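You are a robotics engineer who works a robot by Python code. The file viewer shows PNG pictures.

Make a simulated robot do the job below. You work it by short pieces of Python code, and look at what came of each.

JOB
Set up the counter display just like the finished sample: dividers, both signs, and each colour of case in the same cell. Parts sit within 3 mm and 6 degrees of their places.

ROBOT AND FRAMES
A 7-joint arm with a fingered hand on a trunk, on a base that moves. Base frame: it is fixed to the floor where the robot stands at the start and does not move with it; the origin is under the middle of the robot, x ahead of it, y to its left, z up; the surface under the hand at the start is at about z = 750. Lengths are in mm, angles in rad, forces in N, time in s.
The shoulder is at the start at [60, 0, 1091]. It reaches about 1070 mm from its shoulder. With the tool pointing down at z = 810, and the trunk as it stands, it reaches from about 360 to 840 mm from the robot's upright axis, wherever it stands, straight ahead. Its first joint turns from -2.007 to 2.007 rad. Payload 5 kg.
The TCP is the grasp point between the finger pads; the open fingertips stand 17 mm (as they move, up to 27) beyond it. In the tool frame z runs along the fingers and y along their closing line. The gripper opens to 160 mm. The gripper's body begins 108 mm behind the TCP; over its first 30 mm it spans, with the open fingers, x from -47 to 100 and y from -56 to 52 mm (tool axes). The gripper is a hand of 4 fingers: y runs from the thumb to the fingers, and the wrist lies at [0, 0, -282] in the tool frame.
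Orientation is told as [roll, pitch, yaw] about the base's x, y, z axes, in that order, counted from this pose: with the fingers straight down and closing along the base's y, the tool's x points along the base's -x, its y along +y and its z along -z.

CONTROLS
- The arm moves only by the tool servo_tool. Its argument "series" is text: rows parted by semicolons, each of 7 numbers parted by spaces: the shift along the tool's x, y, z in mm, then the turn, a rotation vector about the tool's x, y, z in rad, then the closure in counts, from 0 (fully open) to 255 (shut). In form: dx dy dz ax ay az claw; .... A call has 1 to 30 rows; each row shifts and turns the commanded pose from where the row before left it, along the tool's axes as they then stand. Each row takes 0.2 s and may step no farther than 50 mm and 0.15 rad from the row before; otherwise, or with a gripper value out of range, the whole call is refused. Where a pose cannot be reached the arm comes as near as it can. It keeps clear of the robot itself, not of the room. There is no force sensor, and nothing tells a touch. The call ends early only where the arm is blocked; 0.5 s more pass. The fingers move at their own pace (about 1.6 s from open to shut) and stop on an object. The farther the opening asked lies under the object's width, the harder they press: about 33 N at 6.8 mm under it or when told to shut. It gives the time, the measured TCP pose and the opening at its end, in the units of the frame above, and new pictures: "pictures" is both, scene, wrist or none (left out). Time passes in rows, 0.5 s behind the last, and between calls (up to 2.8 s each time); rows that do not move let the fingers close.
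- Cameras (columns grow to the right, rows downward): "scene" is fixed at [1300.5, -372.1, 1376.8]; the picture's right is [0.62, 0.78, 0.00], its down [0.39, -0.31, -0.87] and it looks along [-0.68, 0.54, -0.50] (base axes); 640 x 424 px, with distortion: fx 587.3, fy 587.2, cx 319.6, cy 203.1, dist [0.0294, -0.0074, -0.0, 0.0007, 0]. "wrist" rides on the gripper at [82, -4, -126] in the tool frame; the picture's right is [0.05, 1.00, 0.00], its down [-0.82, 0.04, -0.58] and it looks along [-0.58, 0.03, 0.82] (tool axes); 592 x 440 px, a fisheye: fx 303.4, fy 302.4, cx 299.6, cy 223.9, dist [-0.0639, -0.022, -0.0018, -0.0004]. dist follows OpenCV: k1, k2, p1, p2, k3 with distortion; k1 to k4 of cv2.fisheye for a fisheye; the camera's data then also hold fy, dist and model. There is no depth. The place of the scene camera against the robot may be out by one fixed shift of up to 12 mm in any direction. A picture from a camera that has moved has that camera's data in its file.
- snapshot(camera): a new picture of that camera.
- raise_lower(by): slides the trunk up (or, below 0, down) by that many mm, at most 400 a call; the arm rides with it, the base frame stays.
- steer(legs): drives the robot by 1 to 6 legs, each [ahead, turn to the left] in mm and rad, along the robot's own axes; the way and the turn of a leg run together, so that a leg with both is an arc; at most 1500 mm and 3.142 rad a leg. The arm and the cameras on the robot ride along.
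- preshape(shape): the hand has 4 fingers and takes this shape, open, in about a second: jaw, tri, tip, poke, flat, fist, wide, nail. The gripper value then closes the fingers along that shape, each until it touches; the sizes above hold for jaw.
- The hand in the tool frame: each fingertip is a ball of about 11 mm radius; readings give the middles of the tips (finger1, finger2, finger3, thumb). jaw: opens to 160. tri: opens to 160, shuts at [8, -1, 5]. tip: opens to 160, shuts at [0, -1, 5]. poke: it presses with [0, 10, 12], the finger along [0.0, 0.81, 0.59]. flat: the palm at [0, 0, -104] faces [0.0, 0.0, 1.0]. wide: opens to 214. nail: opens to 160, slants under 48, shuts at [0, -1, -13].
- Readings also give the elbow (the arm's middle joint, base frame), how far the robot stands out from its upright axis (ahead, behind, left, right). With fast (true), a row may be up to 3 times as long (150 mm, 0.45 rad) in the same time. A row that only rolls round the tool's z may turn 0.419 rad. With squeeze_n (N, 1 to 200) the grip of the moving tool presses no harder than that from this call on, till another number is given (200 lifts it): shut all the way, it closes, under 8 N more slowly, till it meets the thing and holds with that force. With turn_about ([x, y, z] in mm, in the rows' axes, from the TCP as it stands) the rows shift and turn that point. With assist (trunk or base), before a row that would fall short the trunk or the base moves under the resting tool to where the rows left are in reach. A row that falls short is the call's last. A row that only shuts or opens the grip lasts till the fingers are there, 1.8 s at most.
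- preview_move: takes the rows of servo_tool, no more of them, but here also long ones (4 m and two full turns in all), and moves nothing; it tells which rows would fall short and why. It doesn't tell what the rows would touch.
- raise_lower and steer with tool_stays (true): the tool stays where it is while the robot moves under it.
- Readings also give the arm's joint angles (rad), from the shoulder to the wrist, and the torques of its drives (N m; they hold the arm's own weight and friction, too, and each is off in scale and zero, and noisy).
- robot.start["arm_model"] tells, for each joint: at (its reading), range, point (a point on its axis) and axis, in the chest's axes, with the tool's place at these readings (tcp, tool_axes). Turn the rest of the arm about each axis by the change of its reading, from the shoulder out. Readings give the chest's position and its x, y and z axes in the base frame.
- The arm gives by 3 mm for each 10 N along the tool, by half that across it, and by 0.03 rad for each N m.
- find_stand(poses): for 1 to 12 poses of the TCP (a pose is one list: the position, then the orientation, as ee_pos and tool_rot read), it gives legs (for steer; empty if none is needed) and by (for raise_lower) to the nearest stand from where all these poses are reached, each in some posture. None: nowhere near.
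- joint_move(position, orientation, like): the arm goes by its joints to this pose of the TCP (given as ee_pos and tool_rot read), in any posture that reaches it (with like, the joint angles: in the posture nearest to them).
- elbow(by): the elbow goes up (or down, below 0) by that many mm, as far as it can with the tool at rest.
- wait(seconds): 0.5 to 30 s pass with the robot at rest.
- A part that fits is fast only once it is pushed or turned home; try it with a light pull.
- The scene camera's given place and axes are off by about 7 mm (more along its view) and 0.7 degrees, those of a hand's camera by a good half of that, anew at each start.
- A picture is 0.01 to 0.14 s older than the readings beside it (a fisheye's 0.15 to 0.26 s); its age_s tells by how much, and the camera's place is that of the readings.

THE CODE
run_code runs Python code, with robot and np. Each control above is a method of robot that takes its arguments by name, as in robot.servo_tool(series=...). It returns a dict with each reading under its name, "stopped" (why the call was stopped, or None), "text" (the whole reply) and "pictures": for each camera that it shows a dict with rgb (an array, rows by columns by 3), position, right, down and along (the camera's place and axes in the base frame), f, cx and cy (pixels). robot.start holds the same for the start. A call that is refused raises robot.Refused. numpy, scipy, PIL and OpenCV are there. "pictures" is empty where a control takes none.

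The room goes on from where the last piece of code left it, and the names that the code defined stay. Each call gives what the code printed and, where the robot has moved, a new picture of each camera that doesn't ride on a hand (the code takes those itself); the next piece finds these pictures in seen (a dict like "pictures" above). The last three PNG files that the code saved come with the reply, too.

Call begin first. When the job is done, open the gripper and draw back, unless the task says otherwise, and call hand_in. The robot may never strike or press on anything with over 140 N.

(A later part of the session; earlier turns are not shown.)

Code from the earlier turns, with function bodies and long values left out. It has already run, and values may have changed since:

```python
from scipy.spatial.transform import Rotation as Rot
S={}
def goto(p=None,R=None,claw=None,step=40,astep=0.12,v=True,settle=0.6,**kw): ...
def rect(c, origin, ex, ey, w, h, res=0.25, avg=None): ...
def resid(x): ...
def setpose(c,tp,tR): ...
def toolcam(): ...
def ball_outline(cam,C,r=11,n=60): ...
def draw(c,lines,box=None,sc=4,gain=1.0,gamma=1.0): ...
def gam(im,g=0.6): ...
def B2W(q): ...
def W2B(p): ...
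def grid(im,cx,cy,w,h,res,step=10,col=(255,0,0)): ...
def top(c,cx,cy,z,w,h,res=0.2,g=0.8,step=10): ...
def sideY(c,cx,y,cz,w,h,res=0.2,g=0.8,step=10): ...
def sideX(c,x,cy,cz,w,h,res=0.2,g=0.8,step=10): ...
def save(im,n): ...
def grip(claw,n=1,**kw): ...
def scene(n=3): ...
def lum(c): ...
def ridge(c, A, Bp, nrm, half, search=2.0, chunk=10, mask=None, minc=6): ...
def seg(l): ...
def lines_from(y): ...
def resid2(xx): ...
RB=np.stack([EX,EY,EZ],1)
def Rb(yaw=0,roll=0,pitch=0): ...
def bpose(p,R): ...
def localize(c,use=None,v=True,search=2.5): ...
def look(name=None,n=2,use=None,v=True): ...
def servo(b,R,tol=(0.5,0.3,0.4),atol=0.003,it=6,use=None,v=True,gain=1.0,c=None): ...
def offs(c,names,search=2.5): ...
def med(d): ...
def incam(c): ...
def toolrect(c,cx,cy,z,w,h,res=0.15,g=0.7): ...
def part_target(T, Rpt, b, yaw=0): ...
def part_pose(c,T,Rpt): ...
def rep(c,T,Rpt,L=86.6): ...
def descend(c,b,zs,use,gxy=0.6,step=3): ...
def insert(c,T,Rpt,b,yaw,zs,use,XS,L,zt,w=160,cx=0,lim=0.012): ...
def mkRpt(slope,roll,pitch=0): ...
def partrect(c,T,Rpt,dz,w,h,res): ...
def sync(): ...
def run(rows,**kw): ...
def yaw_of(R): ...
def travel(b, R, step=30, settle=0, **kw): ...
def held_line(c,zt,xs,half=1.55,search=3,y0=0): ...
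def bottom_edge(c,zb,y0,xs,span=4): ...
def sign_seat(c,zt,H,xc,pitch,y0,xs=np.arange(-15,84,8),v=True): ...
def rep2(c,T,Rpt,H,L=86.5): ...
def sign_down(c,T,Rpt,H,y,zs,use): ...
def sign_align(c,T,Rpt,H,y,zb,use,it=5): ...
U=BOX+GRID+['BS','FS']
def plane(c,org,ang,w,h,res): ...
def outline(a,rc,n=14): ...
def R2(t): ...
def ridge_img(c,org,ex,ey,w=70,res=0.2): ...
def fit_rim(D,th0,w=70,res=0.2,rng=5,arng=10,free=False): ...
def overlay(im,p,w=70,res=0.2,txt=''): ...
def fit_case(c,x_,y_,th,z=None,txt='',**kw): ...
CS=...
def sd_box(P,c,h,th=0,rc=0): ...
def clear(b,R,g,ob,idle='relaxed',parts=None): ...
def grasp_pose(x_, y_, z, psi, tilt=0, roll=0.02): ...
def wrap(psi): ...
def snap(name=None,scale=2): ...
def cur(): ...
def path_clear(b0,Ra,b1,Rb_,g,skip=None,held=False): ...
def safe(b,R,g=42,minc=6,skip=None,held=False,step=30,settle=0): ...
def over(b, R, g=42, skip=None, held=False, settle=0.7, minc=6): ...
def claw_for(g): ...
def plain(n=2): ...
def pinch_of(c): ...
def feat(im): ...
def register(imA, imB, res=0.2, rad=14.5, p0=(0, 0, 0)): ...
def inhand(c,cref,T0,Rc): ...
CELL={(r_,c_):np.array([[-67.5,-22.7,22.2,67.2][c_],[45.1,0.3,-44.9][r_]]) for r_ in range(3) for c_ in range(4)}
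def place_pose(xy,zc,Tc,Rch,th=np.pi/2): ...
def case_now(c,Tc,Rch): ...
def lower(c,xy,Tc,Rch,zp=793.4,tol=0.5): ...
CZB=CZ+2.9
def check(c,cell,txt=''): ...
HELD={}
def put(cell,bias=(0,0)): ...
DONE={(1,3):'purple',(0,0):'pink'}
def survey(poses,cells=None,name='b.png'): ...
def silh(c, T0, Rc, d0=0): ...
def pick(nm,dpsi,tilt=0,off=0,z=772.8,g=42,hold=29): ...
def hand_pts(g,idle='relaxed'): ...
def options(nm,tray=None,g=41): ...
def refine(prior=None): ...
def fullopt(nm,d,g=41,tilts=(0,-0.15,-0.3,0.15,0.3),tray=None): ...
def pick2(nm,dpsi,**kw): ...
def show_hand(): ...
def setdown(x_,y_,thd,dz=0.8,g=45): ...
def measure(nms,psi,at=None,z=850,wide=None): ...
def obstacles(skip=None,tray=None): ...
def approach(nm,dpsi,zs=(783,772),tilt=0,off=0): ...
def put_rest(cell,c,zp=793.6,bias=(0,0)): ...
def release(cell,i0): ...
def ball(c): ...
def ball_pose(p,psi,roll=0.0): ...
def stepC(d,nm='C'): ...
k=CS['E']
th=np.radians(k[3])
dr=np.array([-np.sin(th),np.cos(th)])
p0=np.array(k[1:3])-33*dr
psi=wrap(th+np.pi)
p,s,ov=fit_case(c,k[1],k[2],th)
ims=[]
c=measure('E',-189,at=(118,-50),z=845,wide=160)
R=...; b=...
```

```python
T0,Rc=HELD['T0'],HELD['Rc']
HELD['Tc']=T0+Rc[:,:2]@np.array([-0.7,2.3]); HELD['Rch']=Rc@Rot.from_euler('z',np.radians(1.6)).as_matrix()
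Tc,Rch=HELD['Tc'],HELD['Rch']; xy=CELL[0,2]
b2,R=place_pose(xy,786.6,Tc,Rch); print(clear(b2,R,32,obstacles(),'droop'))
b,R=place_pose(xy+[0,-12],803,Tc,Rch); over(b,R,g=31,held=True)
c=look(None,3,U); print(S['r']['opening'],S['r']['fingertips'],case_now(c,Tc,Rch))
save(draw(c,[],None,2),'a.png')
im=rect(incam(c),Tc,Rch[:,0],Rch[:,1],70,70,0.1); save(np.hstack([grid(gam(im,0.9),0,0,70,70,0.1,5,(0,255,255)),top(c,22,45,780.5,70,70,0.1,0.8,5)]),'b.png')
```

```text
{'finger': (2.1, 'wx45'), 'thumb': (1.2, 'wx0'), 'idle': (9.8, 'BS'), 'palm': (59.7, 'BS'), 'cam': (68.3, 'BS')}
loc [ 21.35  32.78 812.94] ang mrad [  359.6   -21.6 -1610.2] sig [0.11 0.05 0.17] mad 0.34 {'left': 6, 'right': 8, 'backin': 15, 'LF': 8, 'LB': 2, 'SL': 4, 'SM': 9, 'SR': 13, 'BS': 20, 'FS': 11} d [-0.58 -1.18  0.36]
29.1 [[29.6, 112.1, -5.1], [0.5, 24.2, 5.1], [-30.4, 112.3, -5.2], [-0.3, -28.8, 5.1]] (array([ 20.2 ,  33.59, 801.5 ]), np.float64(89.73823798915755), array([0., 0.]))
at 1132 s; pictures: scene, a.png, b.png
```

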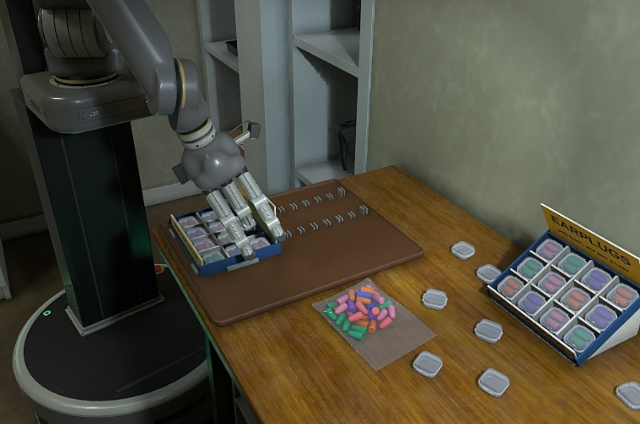

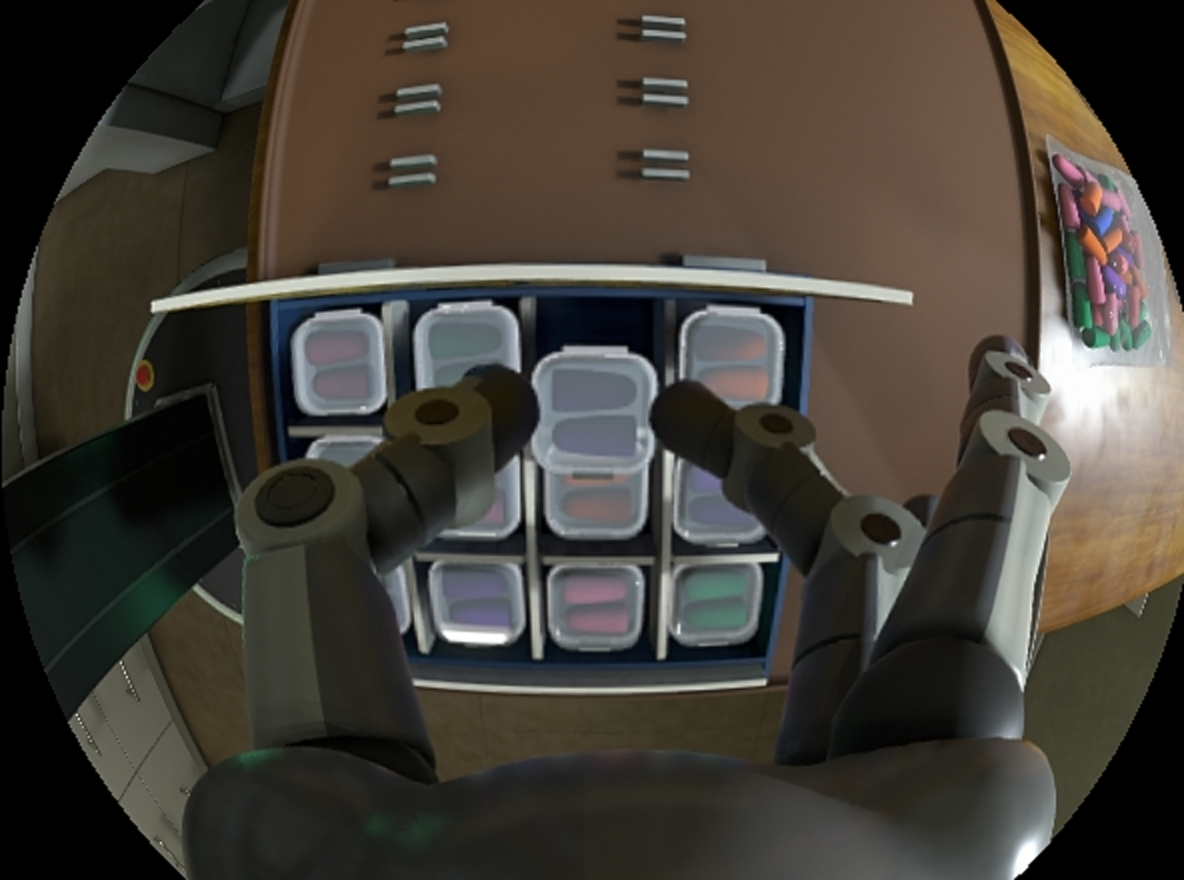

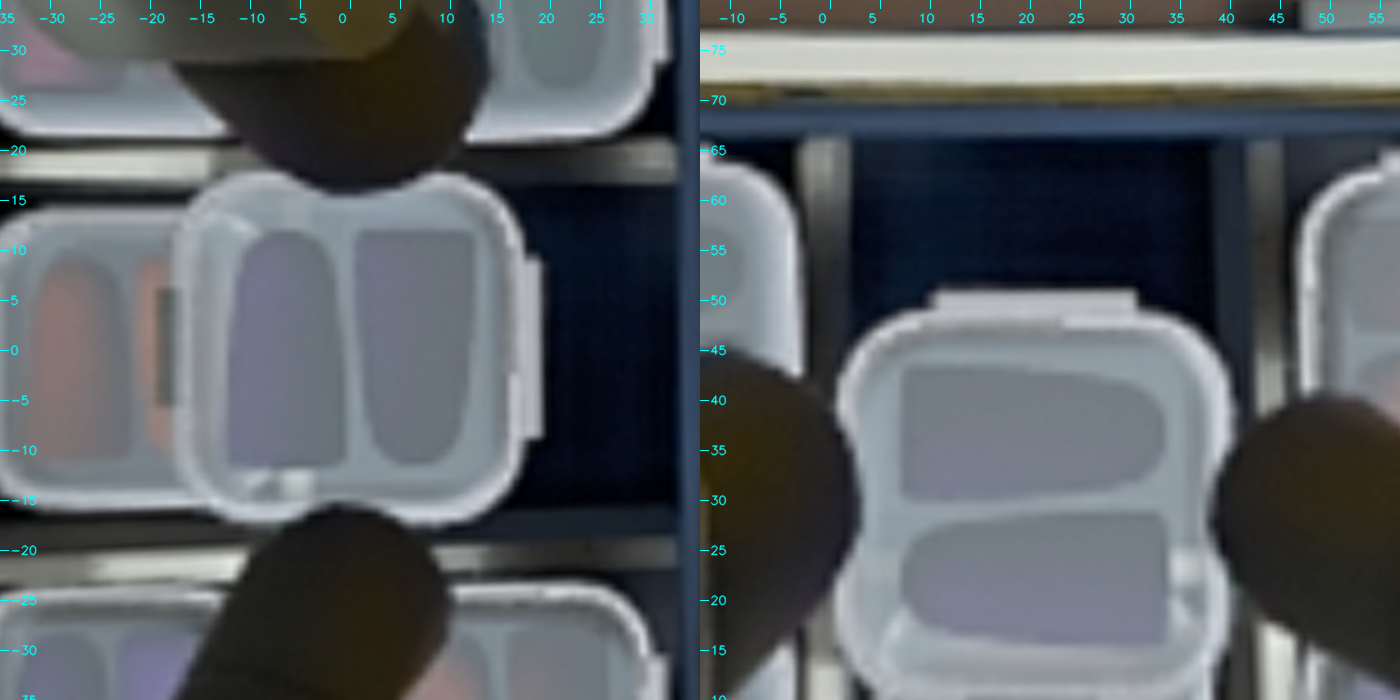

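```python
c,i0=put_rest((0,2),c,zp=793.8); cn=case_now(c,Tc,Rch); print(S['r']['opening'])
if np.abs(cn[0][:2]-CELL[0,2]).max()<1.1:
    c=release((0,2),i0); DONE[0,2]='purple'
else: save(draw(c,[],None,2),'a.png')
```

```text
loc [ 22.74  42.94 809.58] ang mrad [  360.4   -21.3 -1610.1] sig [0.1  0.07 0.2 ] mad 0.36 {'left': 5, 'right': 8, 'backin': 3, 'backout': 11, 'frontin': 4, 'LF': 14, 'LB': 5, 'SL': 5, 'SM': 8, 'SR': 8, 'BS': 18, 'FS': 14} d [-0.37 -0.27 -0.11]
  before release: case [ 22.15  45.14 787.12] 89.7 pinch z 793.9 cmd-act [ 2.87 -1.85 -0.43] sig [0.1  0.09 0.22]
28.8
  landed (0, 2) off [0.45 0.95] turn -0.0 score 0.91
  signs {'BS': 0.0, 'FS': 0.15}
at 1142 s; pictures: scene, b.png, a.png
```

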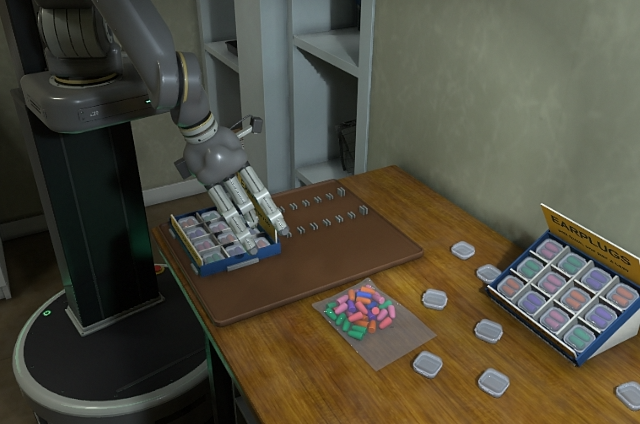

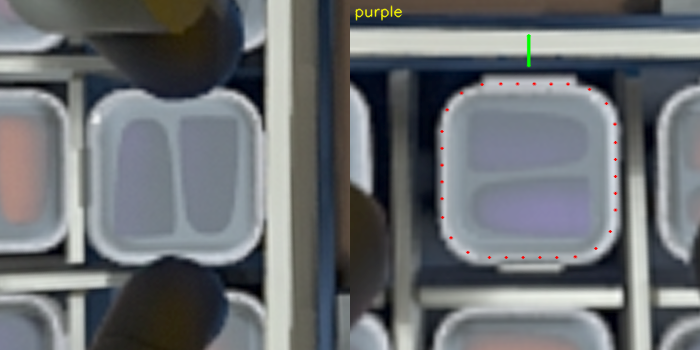

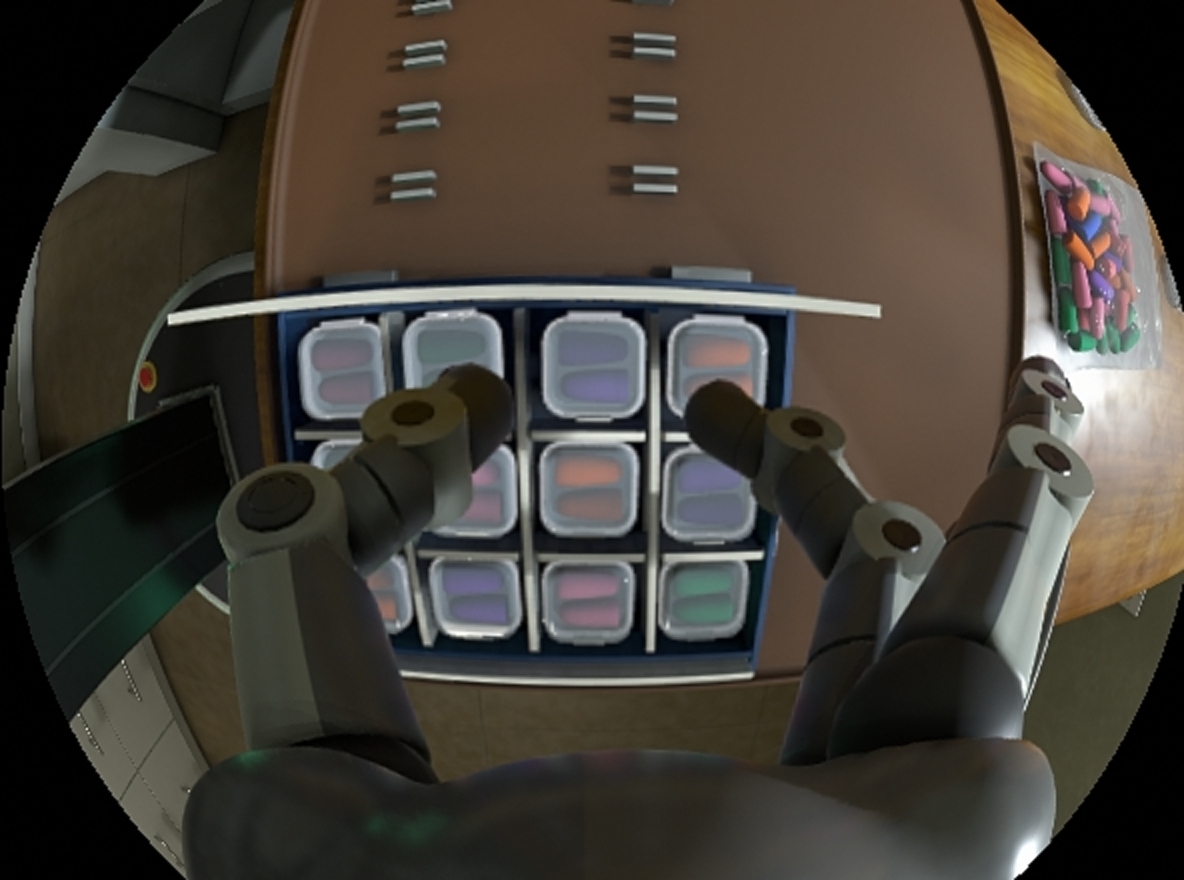

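```python
b0,Ra=cur(); safe([b0[0],b0[1]-10,905],Ra,46,2,step=15)
safe([b0[0],0,905],Rb(-np.pi/2),46)
SV=[];ims={}
for col in range(4):
    x_=[-67.5,-22.5,22.5,67.5][col]
    safe([x_+82-6,4,890],Rb(0),46,settle=0.8); c=look(None,4,U,v=False); SV.append(c); print('camera',W2B(c['position']).round(0),'sig',c['sig'])
    for row in range(3): ims[row,col]=check(c,(row,col),f'{row},{col} {DONE[row,col]}')[2]
save(np.vstack([np.hstack([ims[r_,c_] for c_ in range(4)]) for r_ in range(3)]),'b.png')
save(top(SV[0],0,0,780.5,210,180,0.17),'a.png')
```

```text
camera [ -81.    1. 1022.] sig [0.14 0.11 0.16]
  landed (0, 0) off [-1.45  0.46] turn 1.5 score 0.89
  landed (1, 0) off [-0.    0.89] turn 1.8 score 0.93
  landed (2, 0) off [-0.93 -0.15] turn 0.5 score 0.91
camera [ -35.    1. 1023.] sig [0.15 0.11 0.17]
  landed (0, 1) off [-3.8   1.97] turn 2.7 score 0.92
  landed (1, 1) off [-0.13  0.4 ] turn 0.4 score 0.95
  landed (2, 1) off [-0.02  0.57] turn 1.7 score 0.88
camera [   9.    1. 1024.] sig [0.16 0.12 0.2 ]
  landed (0, 2) off [0.55 0.75] turn -0.0 score 0.91
  landed (1, 2) off [-0.74  1.08] turn 0.7 score 0.93
  landed (2, 2) off [-0.36 -0.2 ] turn 0.6 score 0.91
camera [  55.    1. 1024.] sig [0.15 0.14 0.26]
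  landed (0, 3) off [-0.8   0.76] turn -0.4 score 0.92
  landed (1, 3) off [-0.75 -0.83] turn 0.0 score 0.94
  landed (2, 3) off [0.06 0.55] turn 0.1 score 0.88
at 1153 s; pictures: scene, b.png, a.png
```

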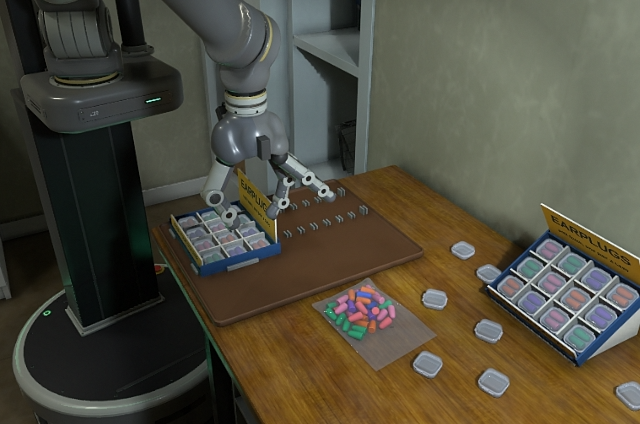

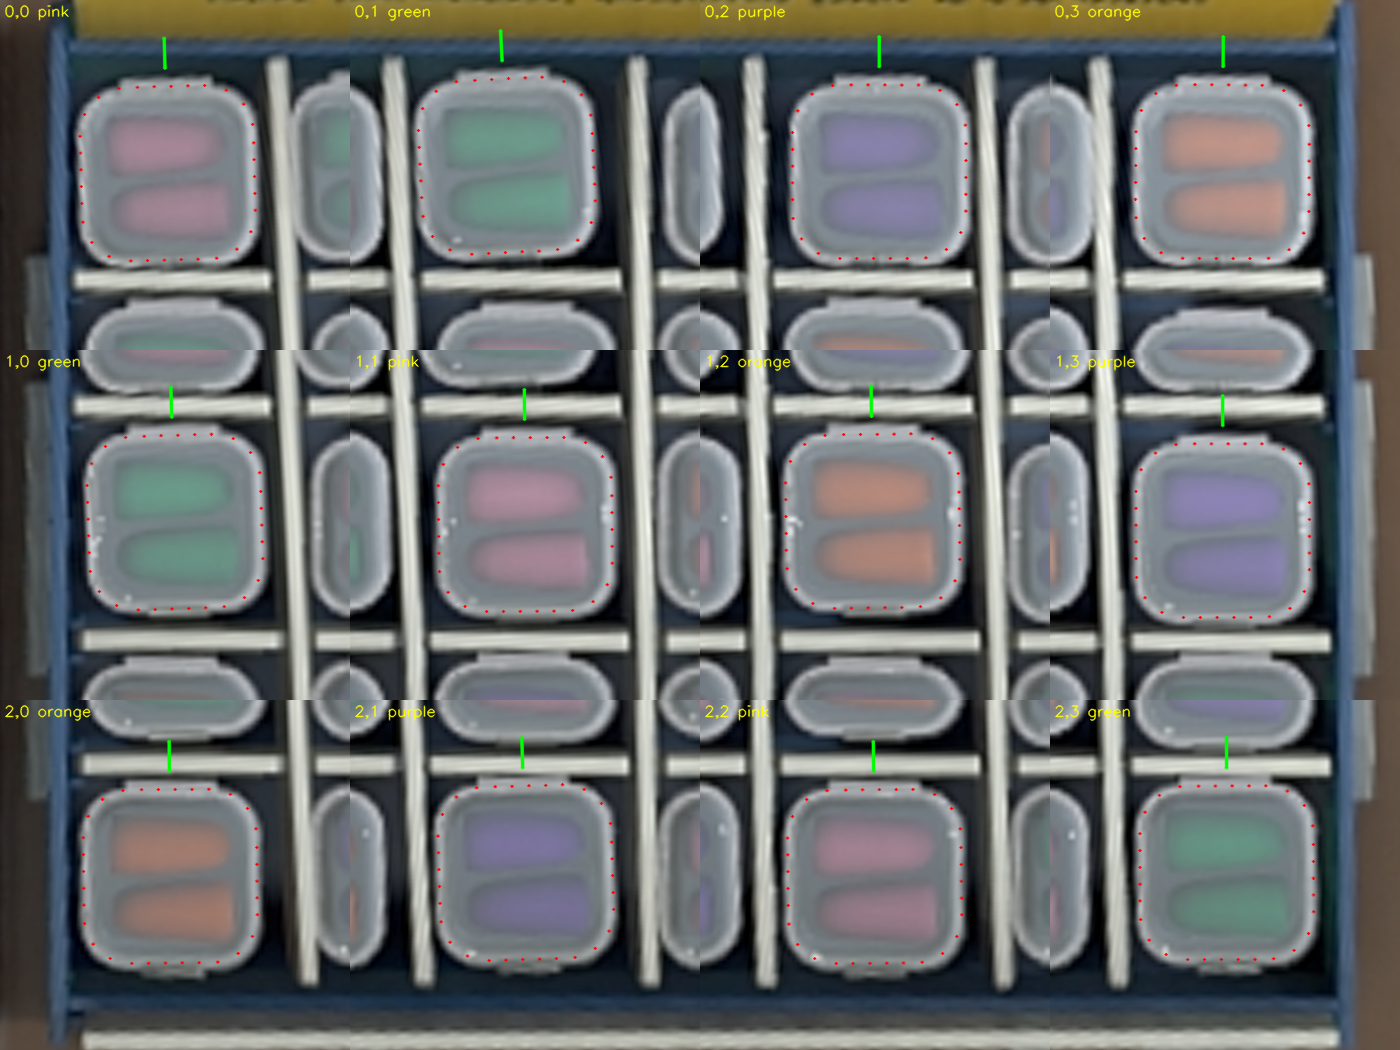

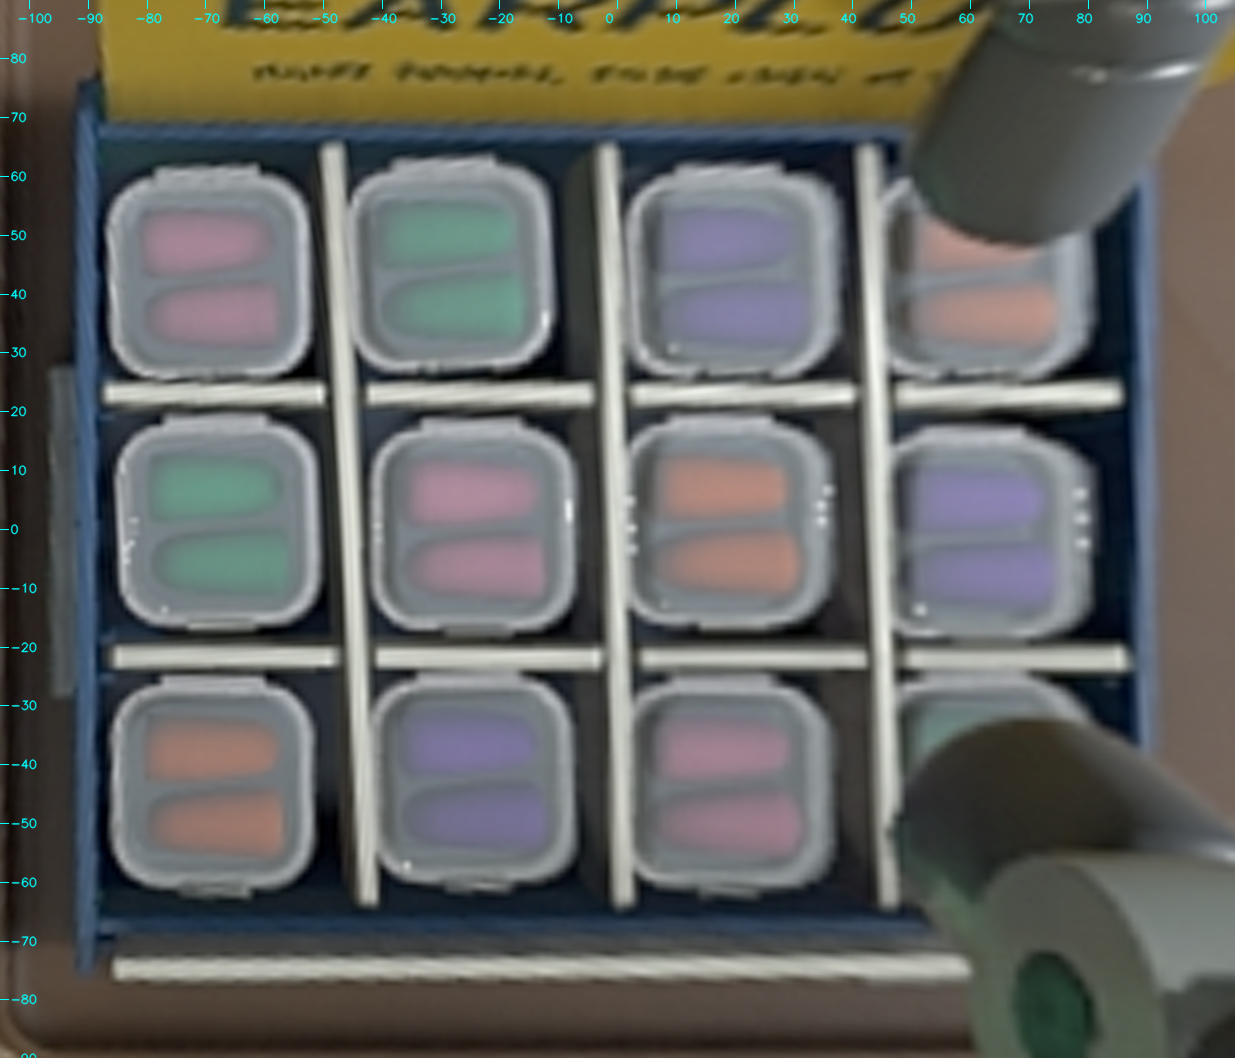

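```python
check(SV[0],(0,1)); check(SV[1],(0,1))
safe([-22.5+76,30,890],Rb(0),46,settle=3); c=look(None,4,U,v=False); check(c,(0,1)); check(c,(0,2))
TT=np.array([0,-35.5,4.6])
def thumb(c): return W2B(c['ep']+c['eR']@TT)
def thumb_pose(p,psi,tilt,roll):
    R=Rb(psi)@Rot.from_euler('y',-tilt).as_matrix()@Rot.from_euler('x',-roll).as_matrix(); return W2B(B2W(p)-R@TT),R
for tilt in (-0.3,-0.36,-0.42):
  for roll in (0.12,0.2):
    for p in ([-26.3,47,789],[-22,45,789]):
        b,R=thumb_pose(p,-np.pi/2,tilt,roll); print(tilt,roll,p,clear(b,R,46,obstacles()))
```

```text
landed (0, 1) off [-3.55  1.81] turn 1.8 score 0.85
  landed (0, 1) off [-3.8   1.97] turn 2.7 score 0.92
  landed (0, 1) off [-3.84  1.77] turn 2.1 score 0.95
  landed (0, 2) off [0.91 0.5 ] turn 0.5 score 0.94
-0.3 0.12 [-26.3, 47, 789] {'finger': (4.8, 'wx45'), 'thumb': (6.6, 'wx-45'), 'idle': (11.3, 'BS'), 'palm': (51.9, 'BS'), 'cam': (64.5, 'BS')}
-0.3 0.12 [-22, 45, 789] {'finger': (4.7, 'wx45'), 'thumb': (9.6, 'wx0'), 'idle': (15.1, 'BS'), 'palm': (52.8, 'BS'), 'cam': (64.6, 'BS')}
-0.3 0.2 [-26.3, 47, 789] {'finger': (10.0, 'wx45'), 'thumb': (6.3, 'wx-45'), 'idle': (14.9, 'BS'), 'palm': (50.3, 'BS'), 'cam': (65.1, 'BS')}
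-0.3 0.2 [-22, 45, 789] {'finger': (9.9, 'wx45'), 'thumb': (9.6, 'wx-45'), 'idle': (18.4, 'BS'), 'palm': (51.2, 'BS'), 'cam': (65.2, 'BS')}
-0.36 0.12 [-26.3, 47, 789] {'finger': (4.6, 'wx45'), 'thumb': (6.6, 'wx-45'), 'idle': (14.7, 'BS'), 'palm': (55.1, 'BS'), 'cam': (66.2, 'BS')}
-0.36 0.12 [-22, 45, 789] {'finger': (4.6, 'wx45'), 'thumb': (9.6, 'wx0'), 'idle': (18.5, 'BS'), 'palm': (56.2, 'BS'), 'cam': (66.5, 'BS')}
-0.36 0.2 [-26.3, 47, 789] {'finger': (9.8, 'wx45'), 'thumb': (6.2, 'wx-45'), 'idle': (18.3, 'BS'), 'palm': (53.5, 'BS'), 'cam': (66.9, 'BS')}
-0.36 0.2 [-22, 45, 789] {'finger': (9.7, 'wx45'), 'thumb': (9.5, 'wx-45'), 'idle': (21.9, 'BS'), 'palm': (54.6, 'BS'), 'cam': (67.2, 'BS')}
-0.42 0.12 [-26.3, 47, 789] {'finger': (4.5, 'wx45'), 'thumb': (6.5, 'wx-45'), 'idle': (18.2, 'BS'), 'palm': (58.5, 'BS'), 'cam': (68.3, 'BS')}
-0.42 0.12 [-22, 45, 789] {'finger': (4.4, 'wx45'), 'thumb': (9.6, 'wx0'), 'idle': (22.1, 'BS'), 'palm': (59.8, 'BS'), 'cam': (68.8, 'BS')}
-0.42 0.2 [-26.3, 47, 789] {'finger': (9.5, 'wx45'), 'thumb': (6.2, 'wx-45'), 'idle': (21.9, 'BS'), 'palm': (56.9, 'BS'), 'cam': (69.0, 'BS')}
-0.42 0.2 [-22, 45, 789] {'finger': (9.4, 'wx45'), 'thumb': (9.4, 'wx-45'), 'idle': (25.5, 'BS'), 'palm': (58.2, 'BS'), 'cam': (69.5, 'BS')}
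at 1158 s; pictures: scene
```

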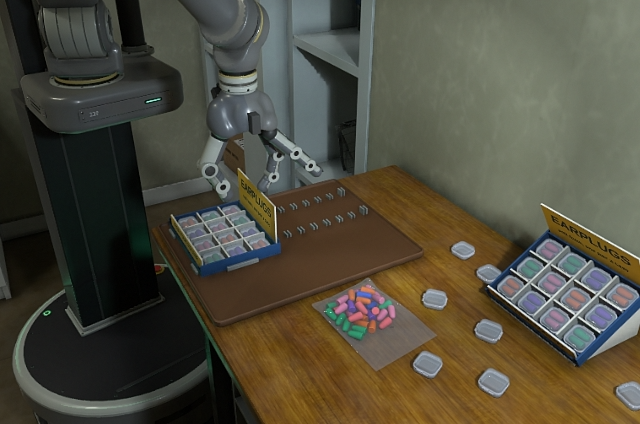

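```python
b,R=thumb_pose([-26.3,40,806],-np.pi/2,-0.36,0.17); over(b,R,46)
c=look(None,3,U); print(thumb(c),S['r']['fingertips']); p,s,ov1=check(c,(0,1))
goto(S['cp']+RB@(np.array([-26.3,46.8,796])-thumb(c)),step=3,v=False); c=look(None,3,U); print(thumb(c),RB.T@(S['cp']-c['ep'])); p,s,ov2=check(c,(0,1))
save(np.hstack([ov1,ov2]),'b.png'); save(draw(c,[],None,2),'a.png')
```

```text
loc [  5.2   38.84 815.19] ang mrad [  356.8  -181.1 -1632.9] sig [0.11 0.05 0.18] mad 0.36 {'left': 5, 'right': 6, 'backin': 2, 'backout': 4, 'frontin': 3, 'LF': 10, 'LB': 6, 'SL': 8, 'SM': 14, 'SR': 14, 'BS': 20, 'FS': 18} d [-0.28 -0.27 -0.  ]
[-29.01  42.51 805.33] [[30.4, 124.9, -14.0], [-0.6, 33.7, 7.1], [-30.2, 125.2, -15.5], [0.1, -36.0, 4.5]]
  landed (0, 1) off [-3.86  1.78] turn 1.0 score 0.64
loc [  7.93  42.12 806.5 ] ang mrad [  357.   -180.6 -1633.1] sig [0.11 0.07 0.18] mad 0.32 {'left': 5, 'right': 7, 'backout': 10, 'frontin': 2, 'LF': 14, 'LB': 5, 'SL': 8, 'SM': 14, 'SR': 9, 'BS': 18, 'FS': 17} d [-0.28 -0.19 -0.14]
[-26.29  45.8  796.65] [ 2.69 -1.54  0.04]
  landed (0, 1) off [-4.13  1.06] turn 1.8 score 0.53
at 1165 s; pictures: scene, b.png, a.png
```

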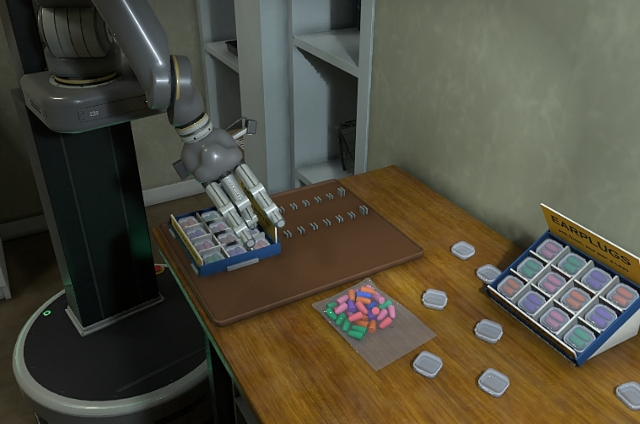

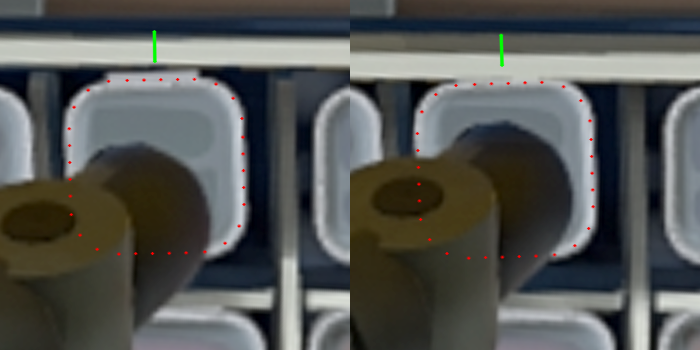

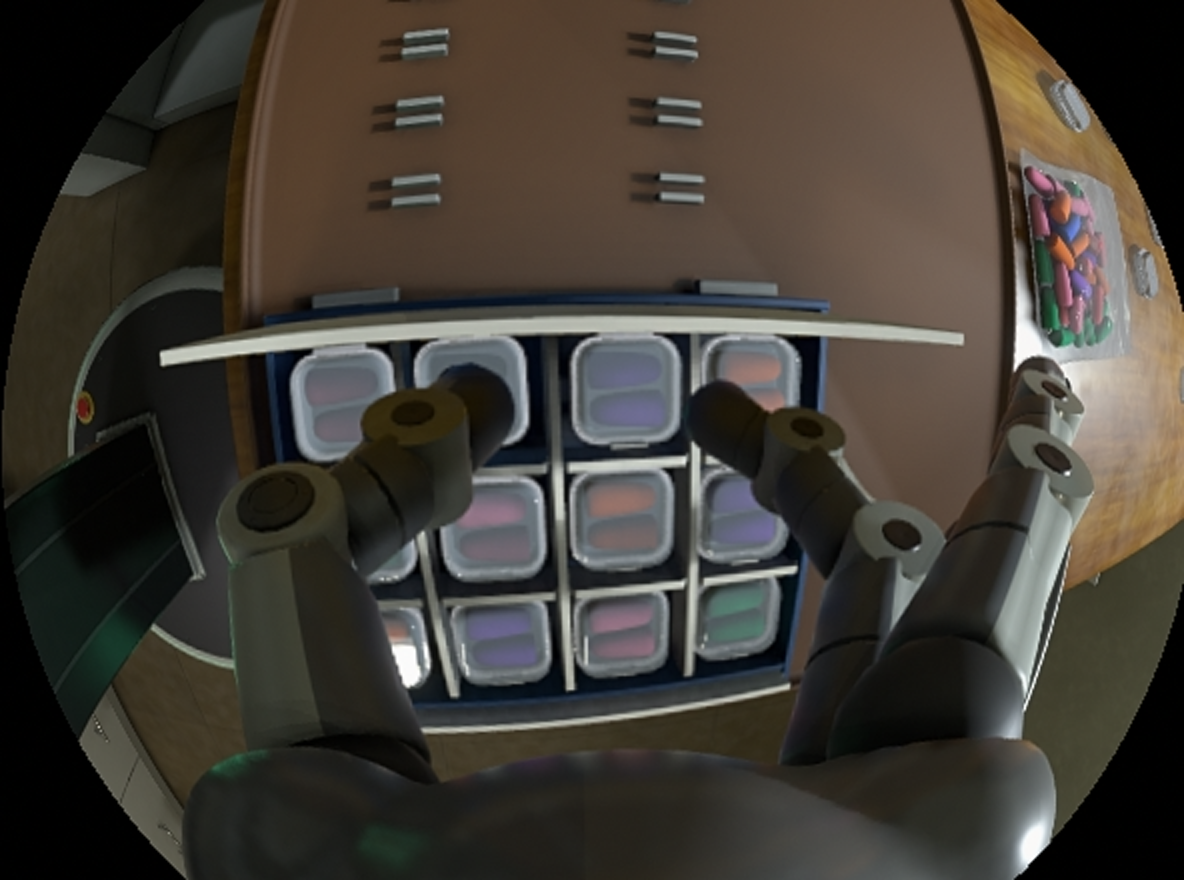

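```python
ims=[]
def st(d):
    goto(S['cp']+RB@np.array(d,float),step=1.2,v=False); c=look(None,2,U,v=False)
    p,s,ov=fit_case(c,*CELL[0,1],np.pi/2,z=CZB,rng=5,arng=6); ims.append(ov)
    print('thumb',thumb(c),'cmd-act',RB.T@(S['cp']-c['ep']),'tip',S['r']['fingertips'][3],'case off',p[:2]-[-22.5,45],round(np.degrees(p[2])-90,1),round(s,2),'tq',S['r']['joint torques'][1],S['r']['joint torques'][3]); return c
c=st([0,1,-2.5]); c=st([0,0,-1.5]); c=st([0,0,-1.5]); c=st([0,0,-1.2])
save(np.hstack(ims),'b.png')
```

```text
thumb [-26.14  46.42 794.21] cmd-act [ 2.53 -1.16  0.04] tip [-0.3, -35.0, 3.6] case off [-4.24  1.09] 3.7 0.49 tq -16.36 -3.41
thumb [-26.59  46.53 794.22] cmd-act [ 2.93 -1.23 -1.31] tip [-0.3, -35.0, 3.6] case off [-4.24  1.11] 3.2 0.48 tq -15.53 -2.71
thumb [-26.48  46.41 794.06] cmd-act [ 2.81 -1.07 -2.57] tip [-0.3, -35.0, 3.6] case off [-4.12  1.02] 3.3 0.52 tq -14.68 -1.83
thumb [-26.52  46.24 793.89] cmd-act [ 2.8  -0.87 -3.41] tip [-0.3, -35.0, 3.6] case off [-4.5   0.73] 2.2 0.54 tq -13.18 -0.65
at 1171 s; pictures: scene, b.png
```

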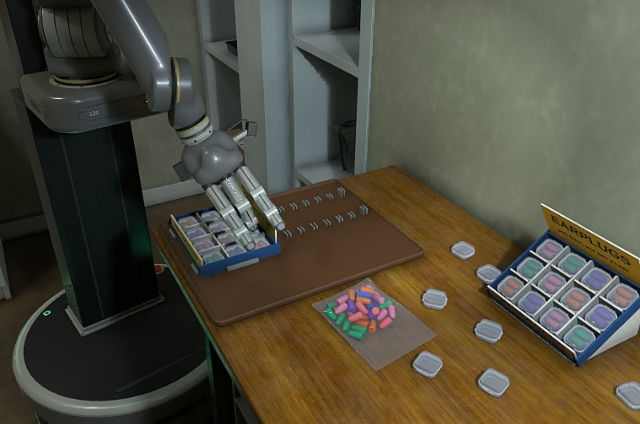

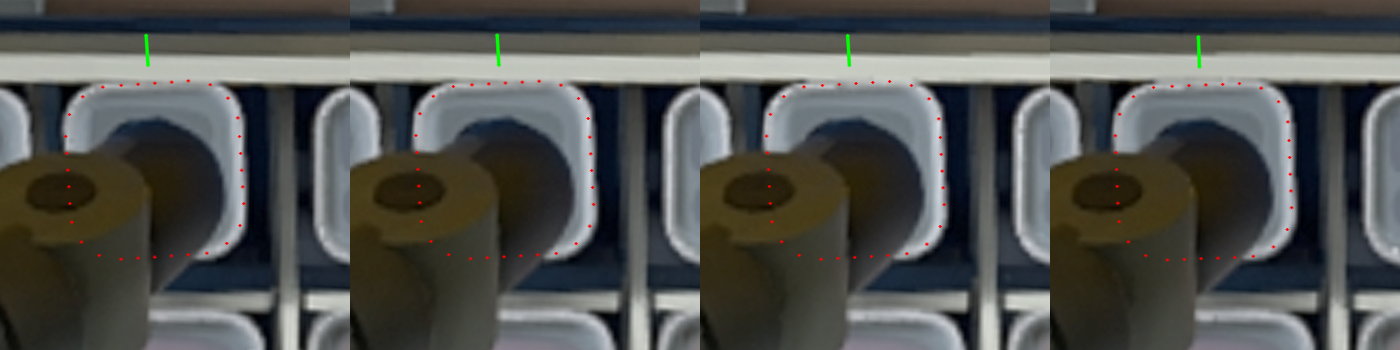

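```python
ims=[]; c=st([0,0,1.7]); c=st([2.0,-0.8,0]); save(np.hstack(ims),'b.png')
```

```text
thumb [-25.71  46.12 794.43] cmd-act [ 2.04 -0.81 -2.47] tip [-0.1, -36.8, 4.6] case off [-4.23  0.68] 1.9 0.54 tq -13.96 -0.54
thumb [-24.77  45.98 794.42] cmd-act [ 3.09 -1.41 -2.38] tip [0.8, -35.8, 3.9] case off [-4.2   0.62] 2.4 0.54 tq -14.74 -1.48
at 1173 s; pictures: scene, b.png
```

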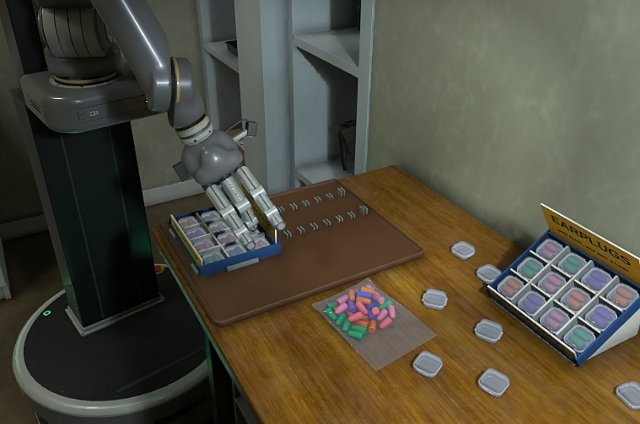

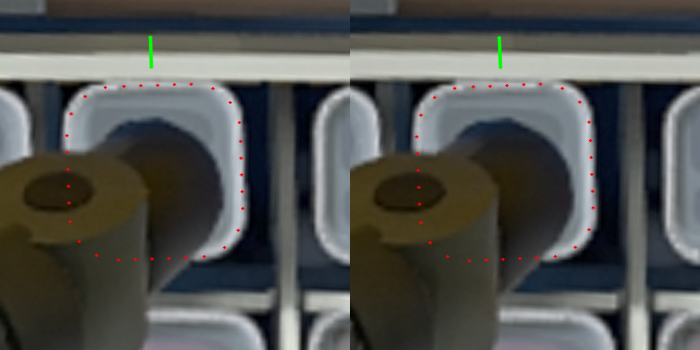

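```python
ims=[]; c=st([1.0,0,0.9]); c=st([1.5,-0.3,0]); save(np.hstack(ims),'b.png')
```

```text
thumb [-24.43  46.12 794.39] cmd-act [ 3.74 -1.59 -1.46] tip [0.1, -36.2, 4.2] case off [-4.26  0.66] 2.0 0.53 tq -16.16 -3.35
thumb [-22.58  45.77 794.5 ] cmd-act [ 3.43 -1.55 -1.69] tip [0.2, -35.2, 3.2] case off [-1.54  0.56] 0.1 0.56 tq -15.91 -3.49
at 1176 s; pictures: scene, b.png
```

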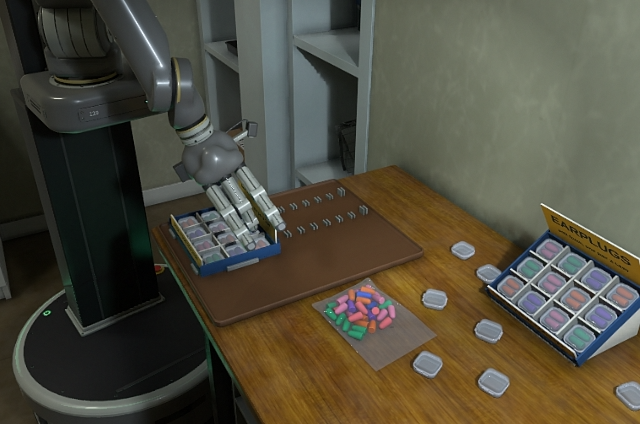

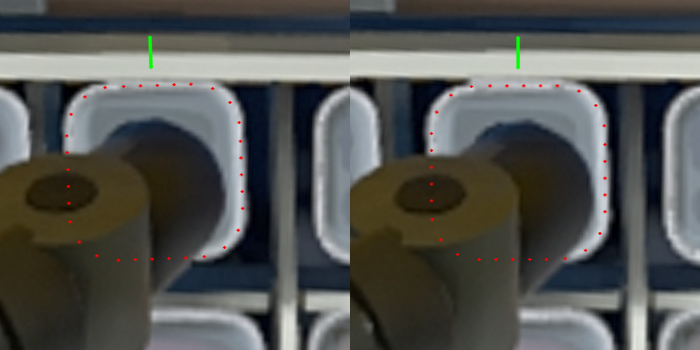

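```python
ims=[]; c=st([0.8,-0.8,0])
goto(S['cp']+[0,0,4],step=1.5,v=False,settle=0.3); goto(S['cp']+[0,0,15],step=5,v=False,settle=0)
b0,Ra=cur(); safe([b0[0],b0[1]-10,905],Ra,46,2,step=15); safe([b0[0],0,905],Rb(-np.pi/2),46)
def full_survey(z=890):
    SV=[];ims={}
    for col in range(4):
        x_=[-67.5,-22.5,22.5,67.5][col]
        safe([x_+82-2,4,z],Rb(0),46,settle=0.8); c=look(None,4,U,v=False); SV.append(c); print('camera',W2B(c['position']).round(0),'sig',c['sig'])
        for row in range(3): ims[row,col]=check(c,(row,col),f'{row},{col} {DONE[row,col]}')[2][55:295,55:295]
    save(np.vstack([np.hstack([ims[r_,c_] for c_ in range(4)]) for r_ in range(3)]),'b.png')
    save(top(SV[0],0,0,780.5,210,180,0.17),'a.png'); return SV
SV=full_survey()
```

```text
thumb [-21.95  45.17 793.93] cmd-act [ 3.59 -1.73 -1.09] tip [0.2, -35.2, 3.2] case off [-1.72  0.06] -0.1 0.58 tq -15.86 -3.07
Traceback (most recent call last):
  File "code146", line 2, in <module>
    goto(S['cp']+[0,0,4],step=1.5,v=False,settle=0.3); goto(S['cp']+[0,0,15],step=5,v=False,settle=0)
    ~~~~^^^^^^^^^^^^^^^^^^^^^^^^^^^^^^^^^^^^^^^^^^^^^
  File "code5", line 22, in goto
    if settle: r=upd(robot.wait(seconds=settle))
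                     ~~~~~~~~~~^^^^^^^^^^^^^^^^
Refused: 0.3 is not a number from 0.5 to 30
at 1178 s; pictures: scene
```

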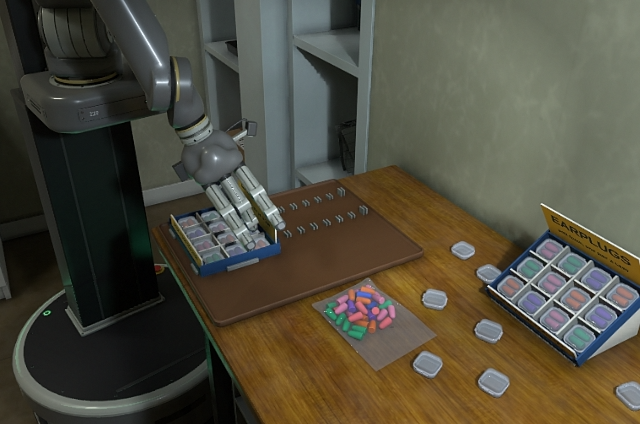

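```python
ims=[]; c=st([0,0,0.5])
goto(S['cp']+[0,0,15],step=5,v=False,settle=0)
b0,Ra=cur(); safe([b0[0],b0[1]-10,905],Ra,46,2,step=15); safe([b0[0],0,905],Rb(-np.pi/2),46)
def full_survey(z=890):
    SV=[];ims={}
    for col in range(4):
        x_=[-67.5,-22.5,22.5,67.5][col]
        safe([x_+82-2,4,z],Rb(0),46,settle=0.8); c=look(None,4,U,v=False); SV.append(c); print('camera',W2B(c['position']).round(0),'sig',c['sig'])
        for row in range(3): ims[row,col]=check(c,(row,col),f'{row},{col} {DONE[row,col]}')[2][55:295,55:295]
    save(np.vstack([np.hstack([ims[r_,c_] for c_ in range(4)]) for r_ in range(3)]),'b.png')
    save(top(SV[0],0,0,780.5,210,180,0.17),'a.png'); return SV
SV=full_survey()
```

```text
thumb [-21.2   44.48 796.02] cmd-act [ 2.89 -1.14  1.1 ] tip [0.9, -35.8, 4.8] case off [-2.06  0.01] -0.0 0.61 tq -17.07 -4.09
camera [ -77.    1. 1022.] sig [0.15 0.11 0.16]
  landed (0, 0) off [-1.62  0.52] turn 1.4 score 0.88
  landed (1, 0) off [-0.13  1.24] turn 1.5 score 0.95
  landed (2, 0) off [-1.05 -0.08] turn 1.0 score 0.93
camera [ -32.    0. 1022.] sig [0.15 0.11 0.17]
  landed (0, 1) off [-1.96  0.56] turn 2.3 score 0.88
  landed (1, 1) off [-0.03  0.2 ] turn -0.1 score 0.93
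  landed (2, 1) off [-0.06  0.55] turn 1.4 score 0.87
camera [  12.    1. 1023.] sig [0.16 0.13 0.2 ]
  landed (0, 2) off [-0.11  0.95] turn 0.0 score 0.91
  landed (1, 2) off [-1.33  1.26] turn 0.5 score 0.94
  landed (2, 2) off [-1.08 -0.08] turn 0.2 score 0.91
camera [  58.    2. 1023.] sig [0.16 0.15 0.28]
  landed (0, 3) off [-0.85  0.82] turn -0.1 score 0.92
  landed (1, 3) off [-0.83 -0.89] turn -0.2 score 0.93
  landed (2, 3) off [-0.01  0.5 ] turn -0.4 score 0.87
at 1191 s; pictures: scene, b.png, a.png
```

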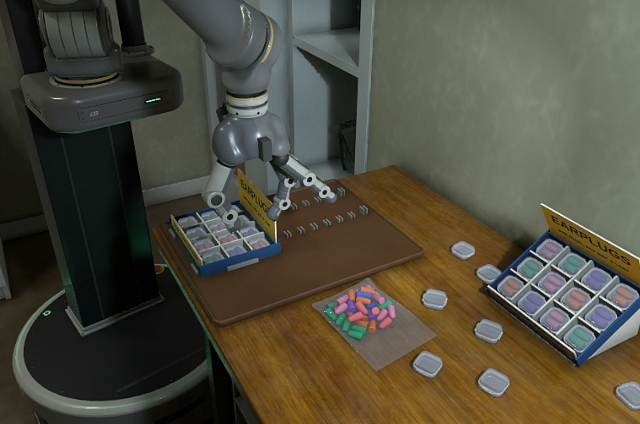

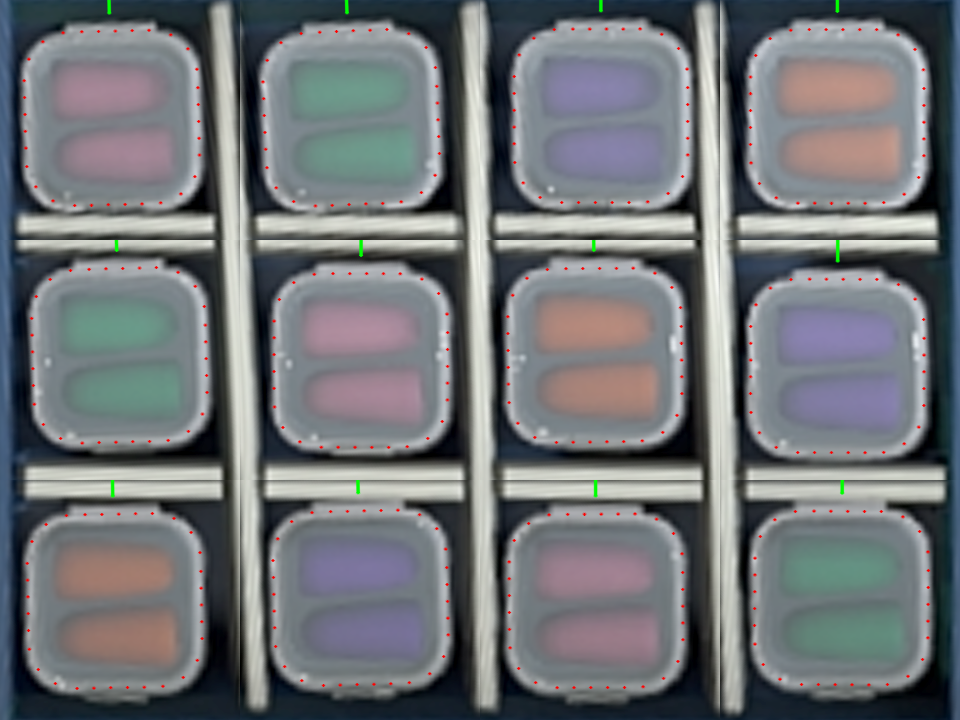

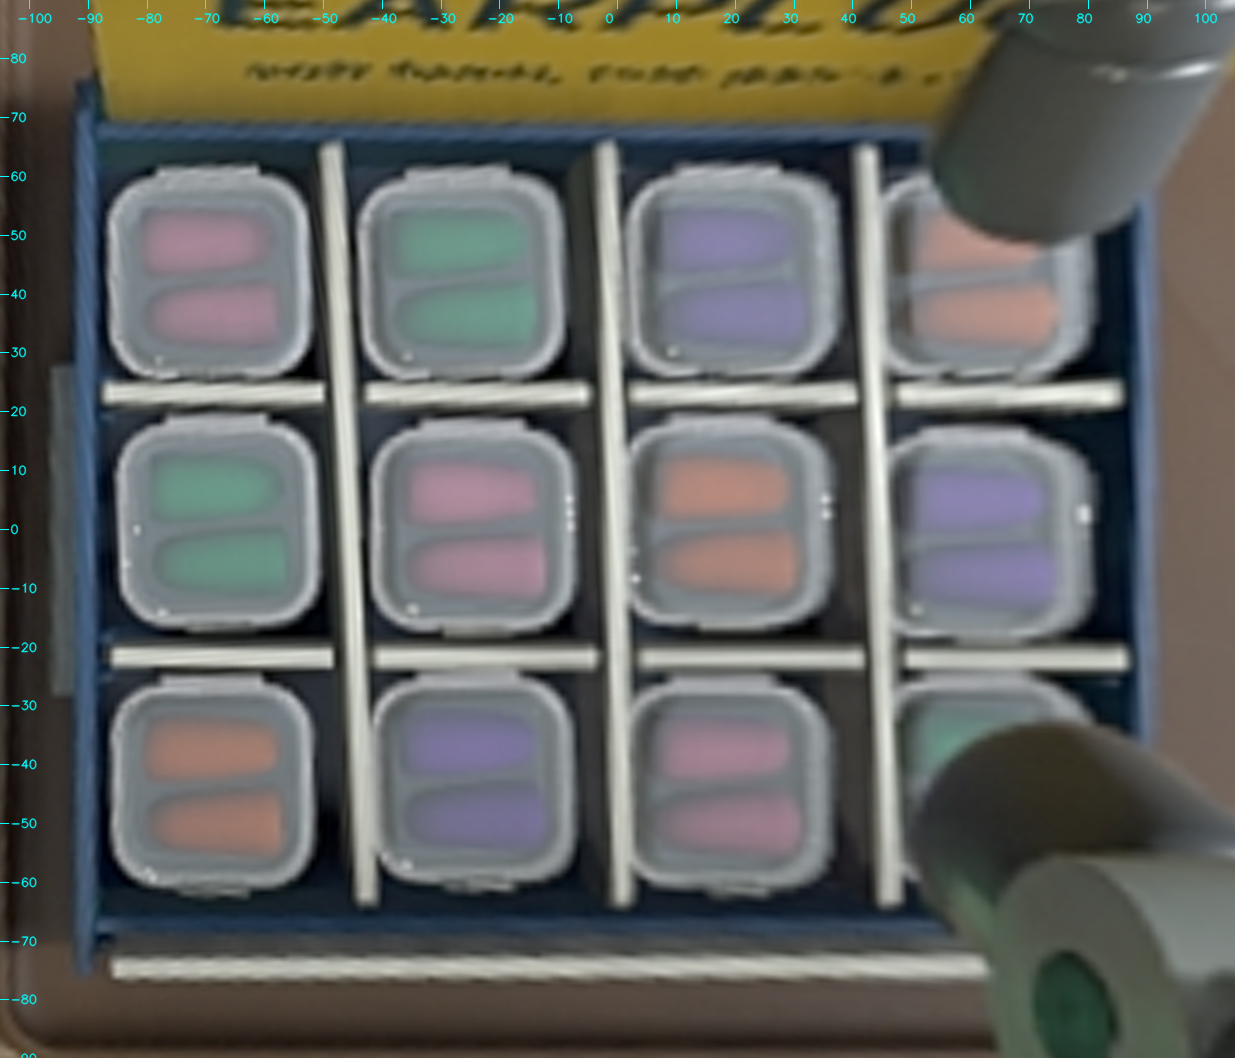

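```python
b,R=thumb_pose([-22.5,39,806],-np.pi/2,-0.36,0.17); over(b,R,46)
c=look(None,3,U,v=False); print(thumb(c))
goto(S['cp']+RB@(np.array([-24.0,45.5,798])-thumb(c)),step=3,v=False); c=look(None,3,U,v=False); print(thumb(c),RB.T@(S['cp']-c['ep']))
ims=[]; t=thumb(c); c=st([0,0,794.6-t[2]]); c=st([0.5,0,-1.2]); c=st([1.2,0,-0.4]); save(np.hstack(ims),'b.png')
```

```text
[-23.98  41.67 805.28]
[-24.77  45.65 797.56] [ 2.19 -2.8   1.36]
thumb [-25.34  44.7  795.26] cmd-act [ 2.76 -1.88  0.69] tip [-0.4, -34.8, 4.8] case off [-1.86 -0.41] 1.1 0.63 tq -16.91 -4.0
thumb [-24.77  45.54 794.32] cmd-act [ 2.68 -2.7   0.48] tip [-0.4, -34.8, 4.8] case off [-1.94 -0.38] 2.0 0.59 tq -17.13 -3.74
thumb [-23.18  45.35 794.69] cmd-act [ 2.28 -2.49 -0.23] tip [0.0, -35.9, 3.8] case off [-1.18 -0.3 ] 1.7 0.59 tq -16.5 -3.92
at 1203 s; pictures: scene, b.png
```

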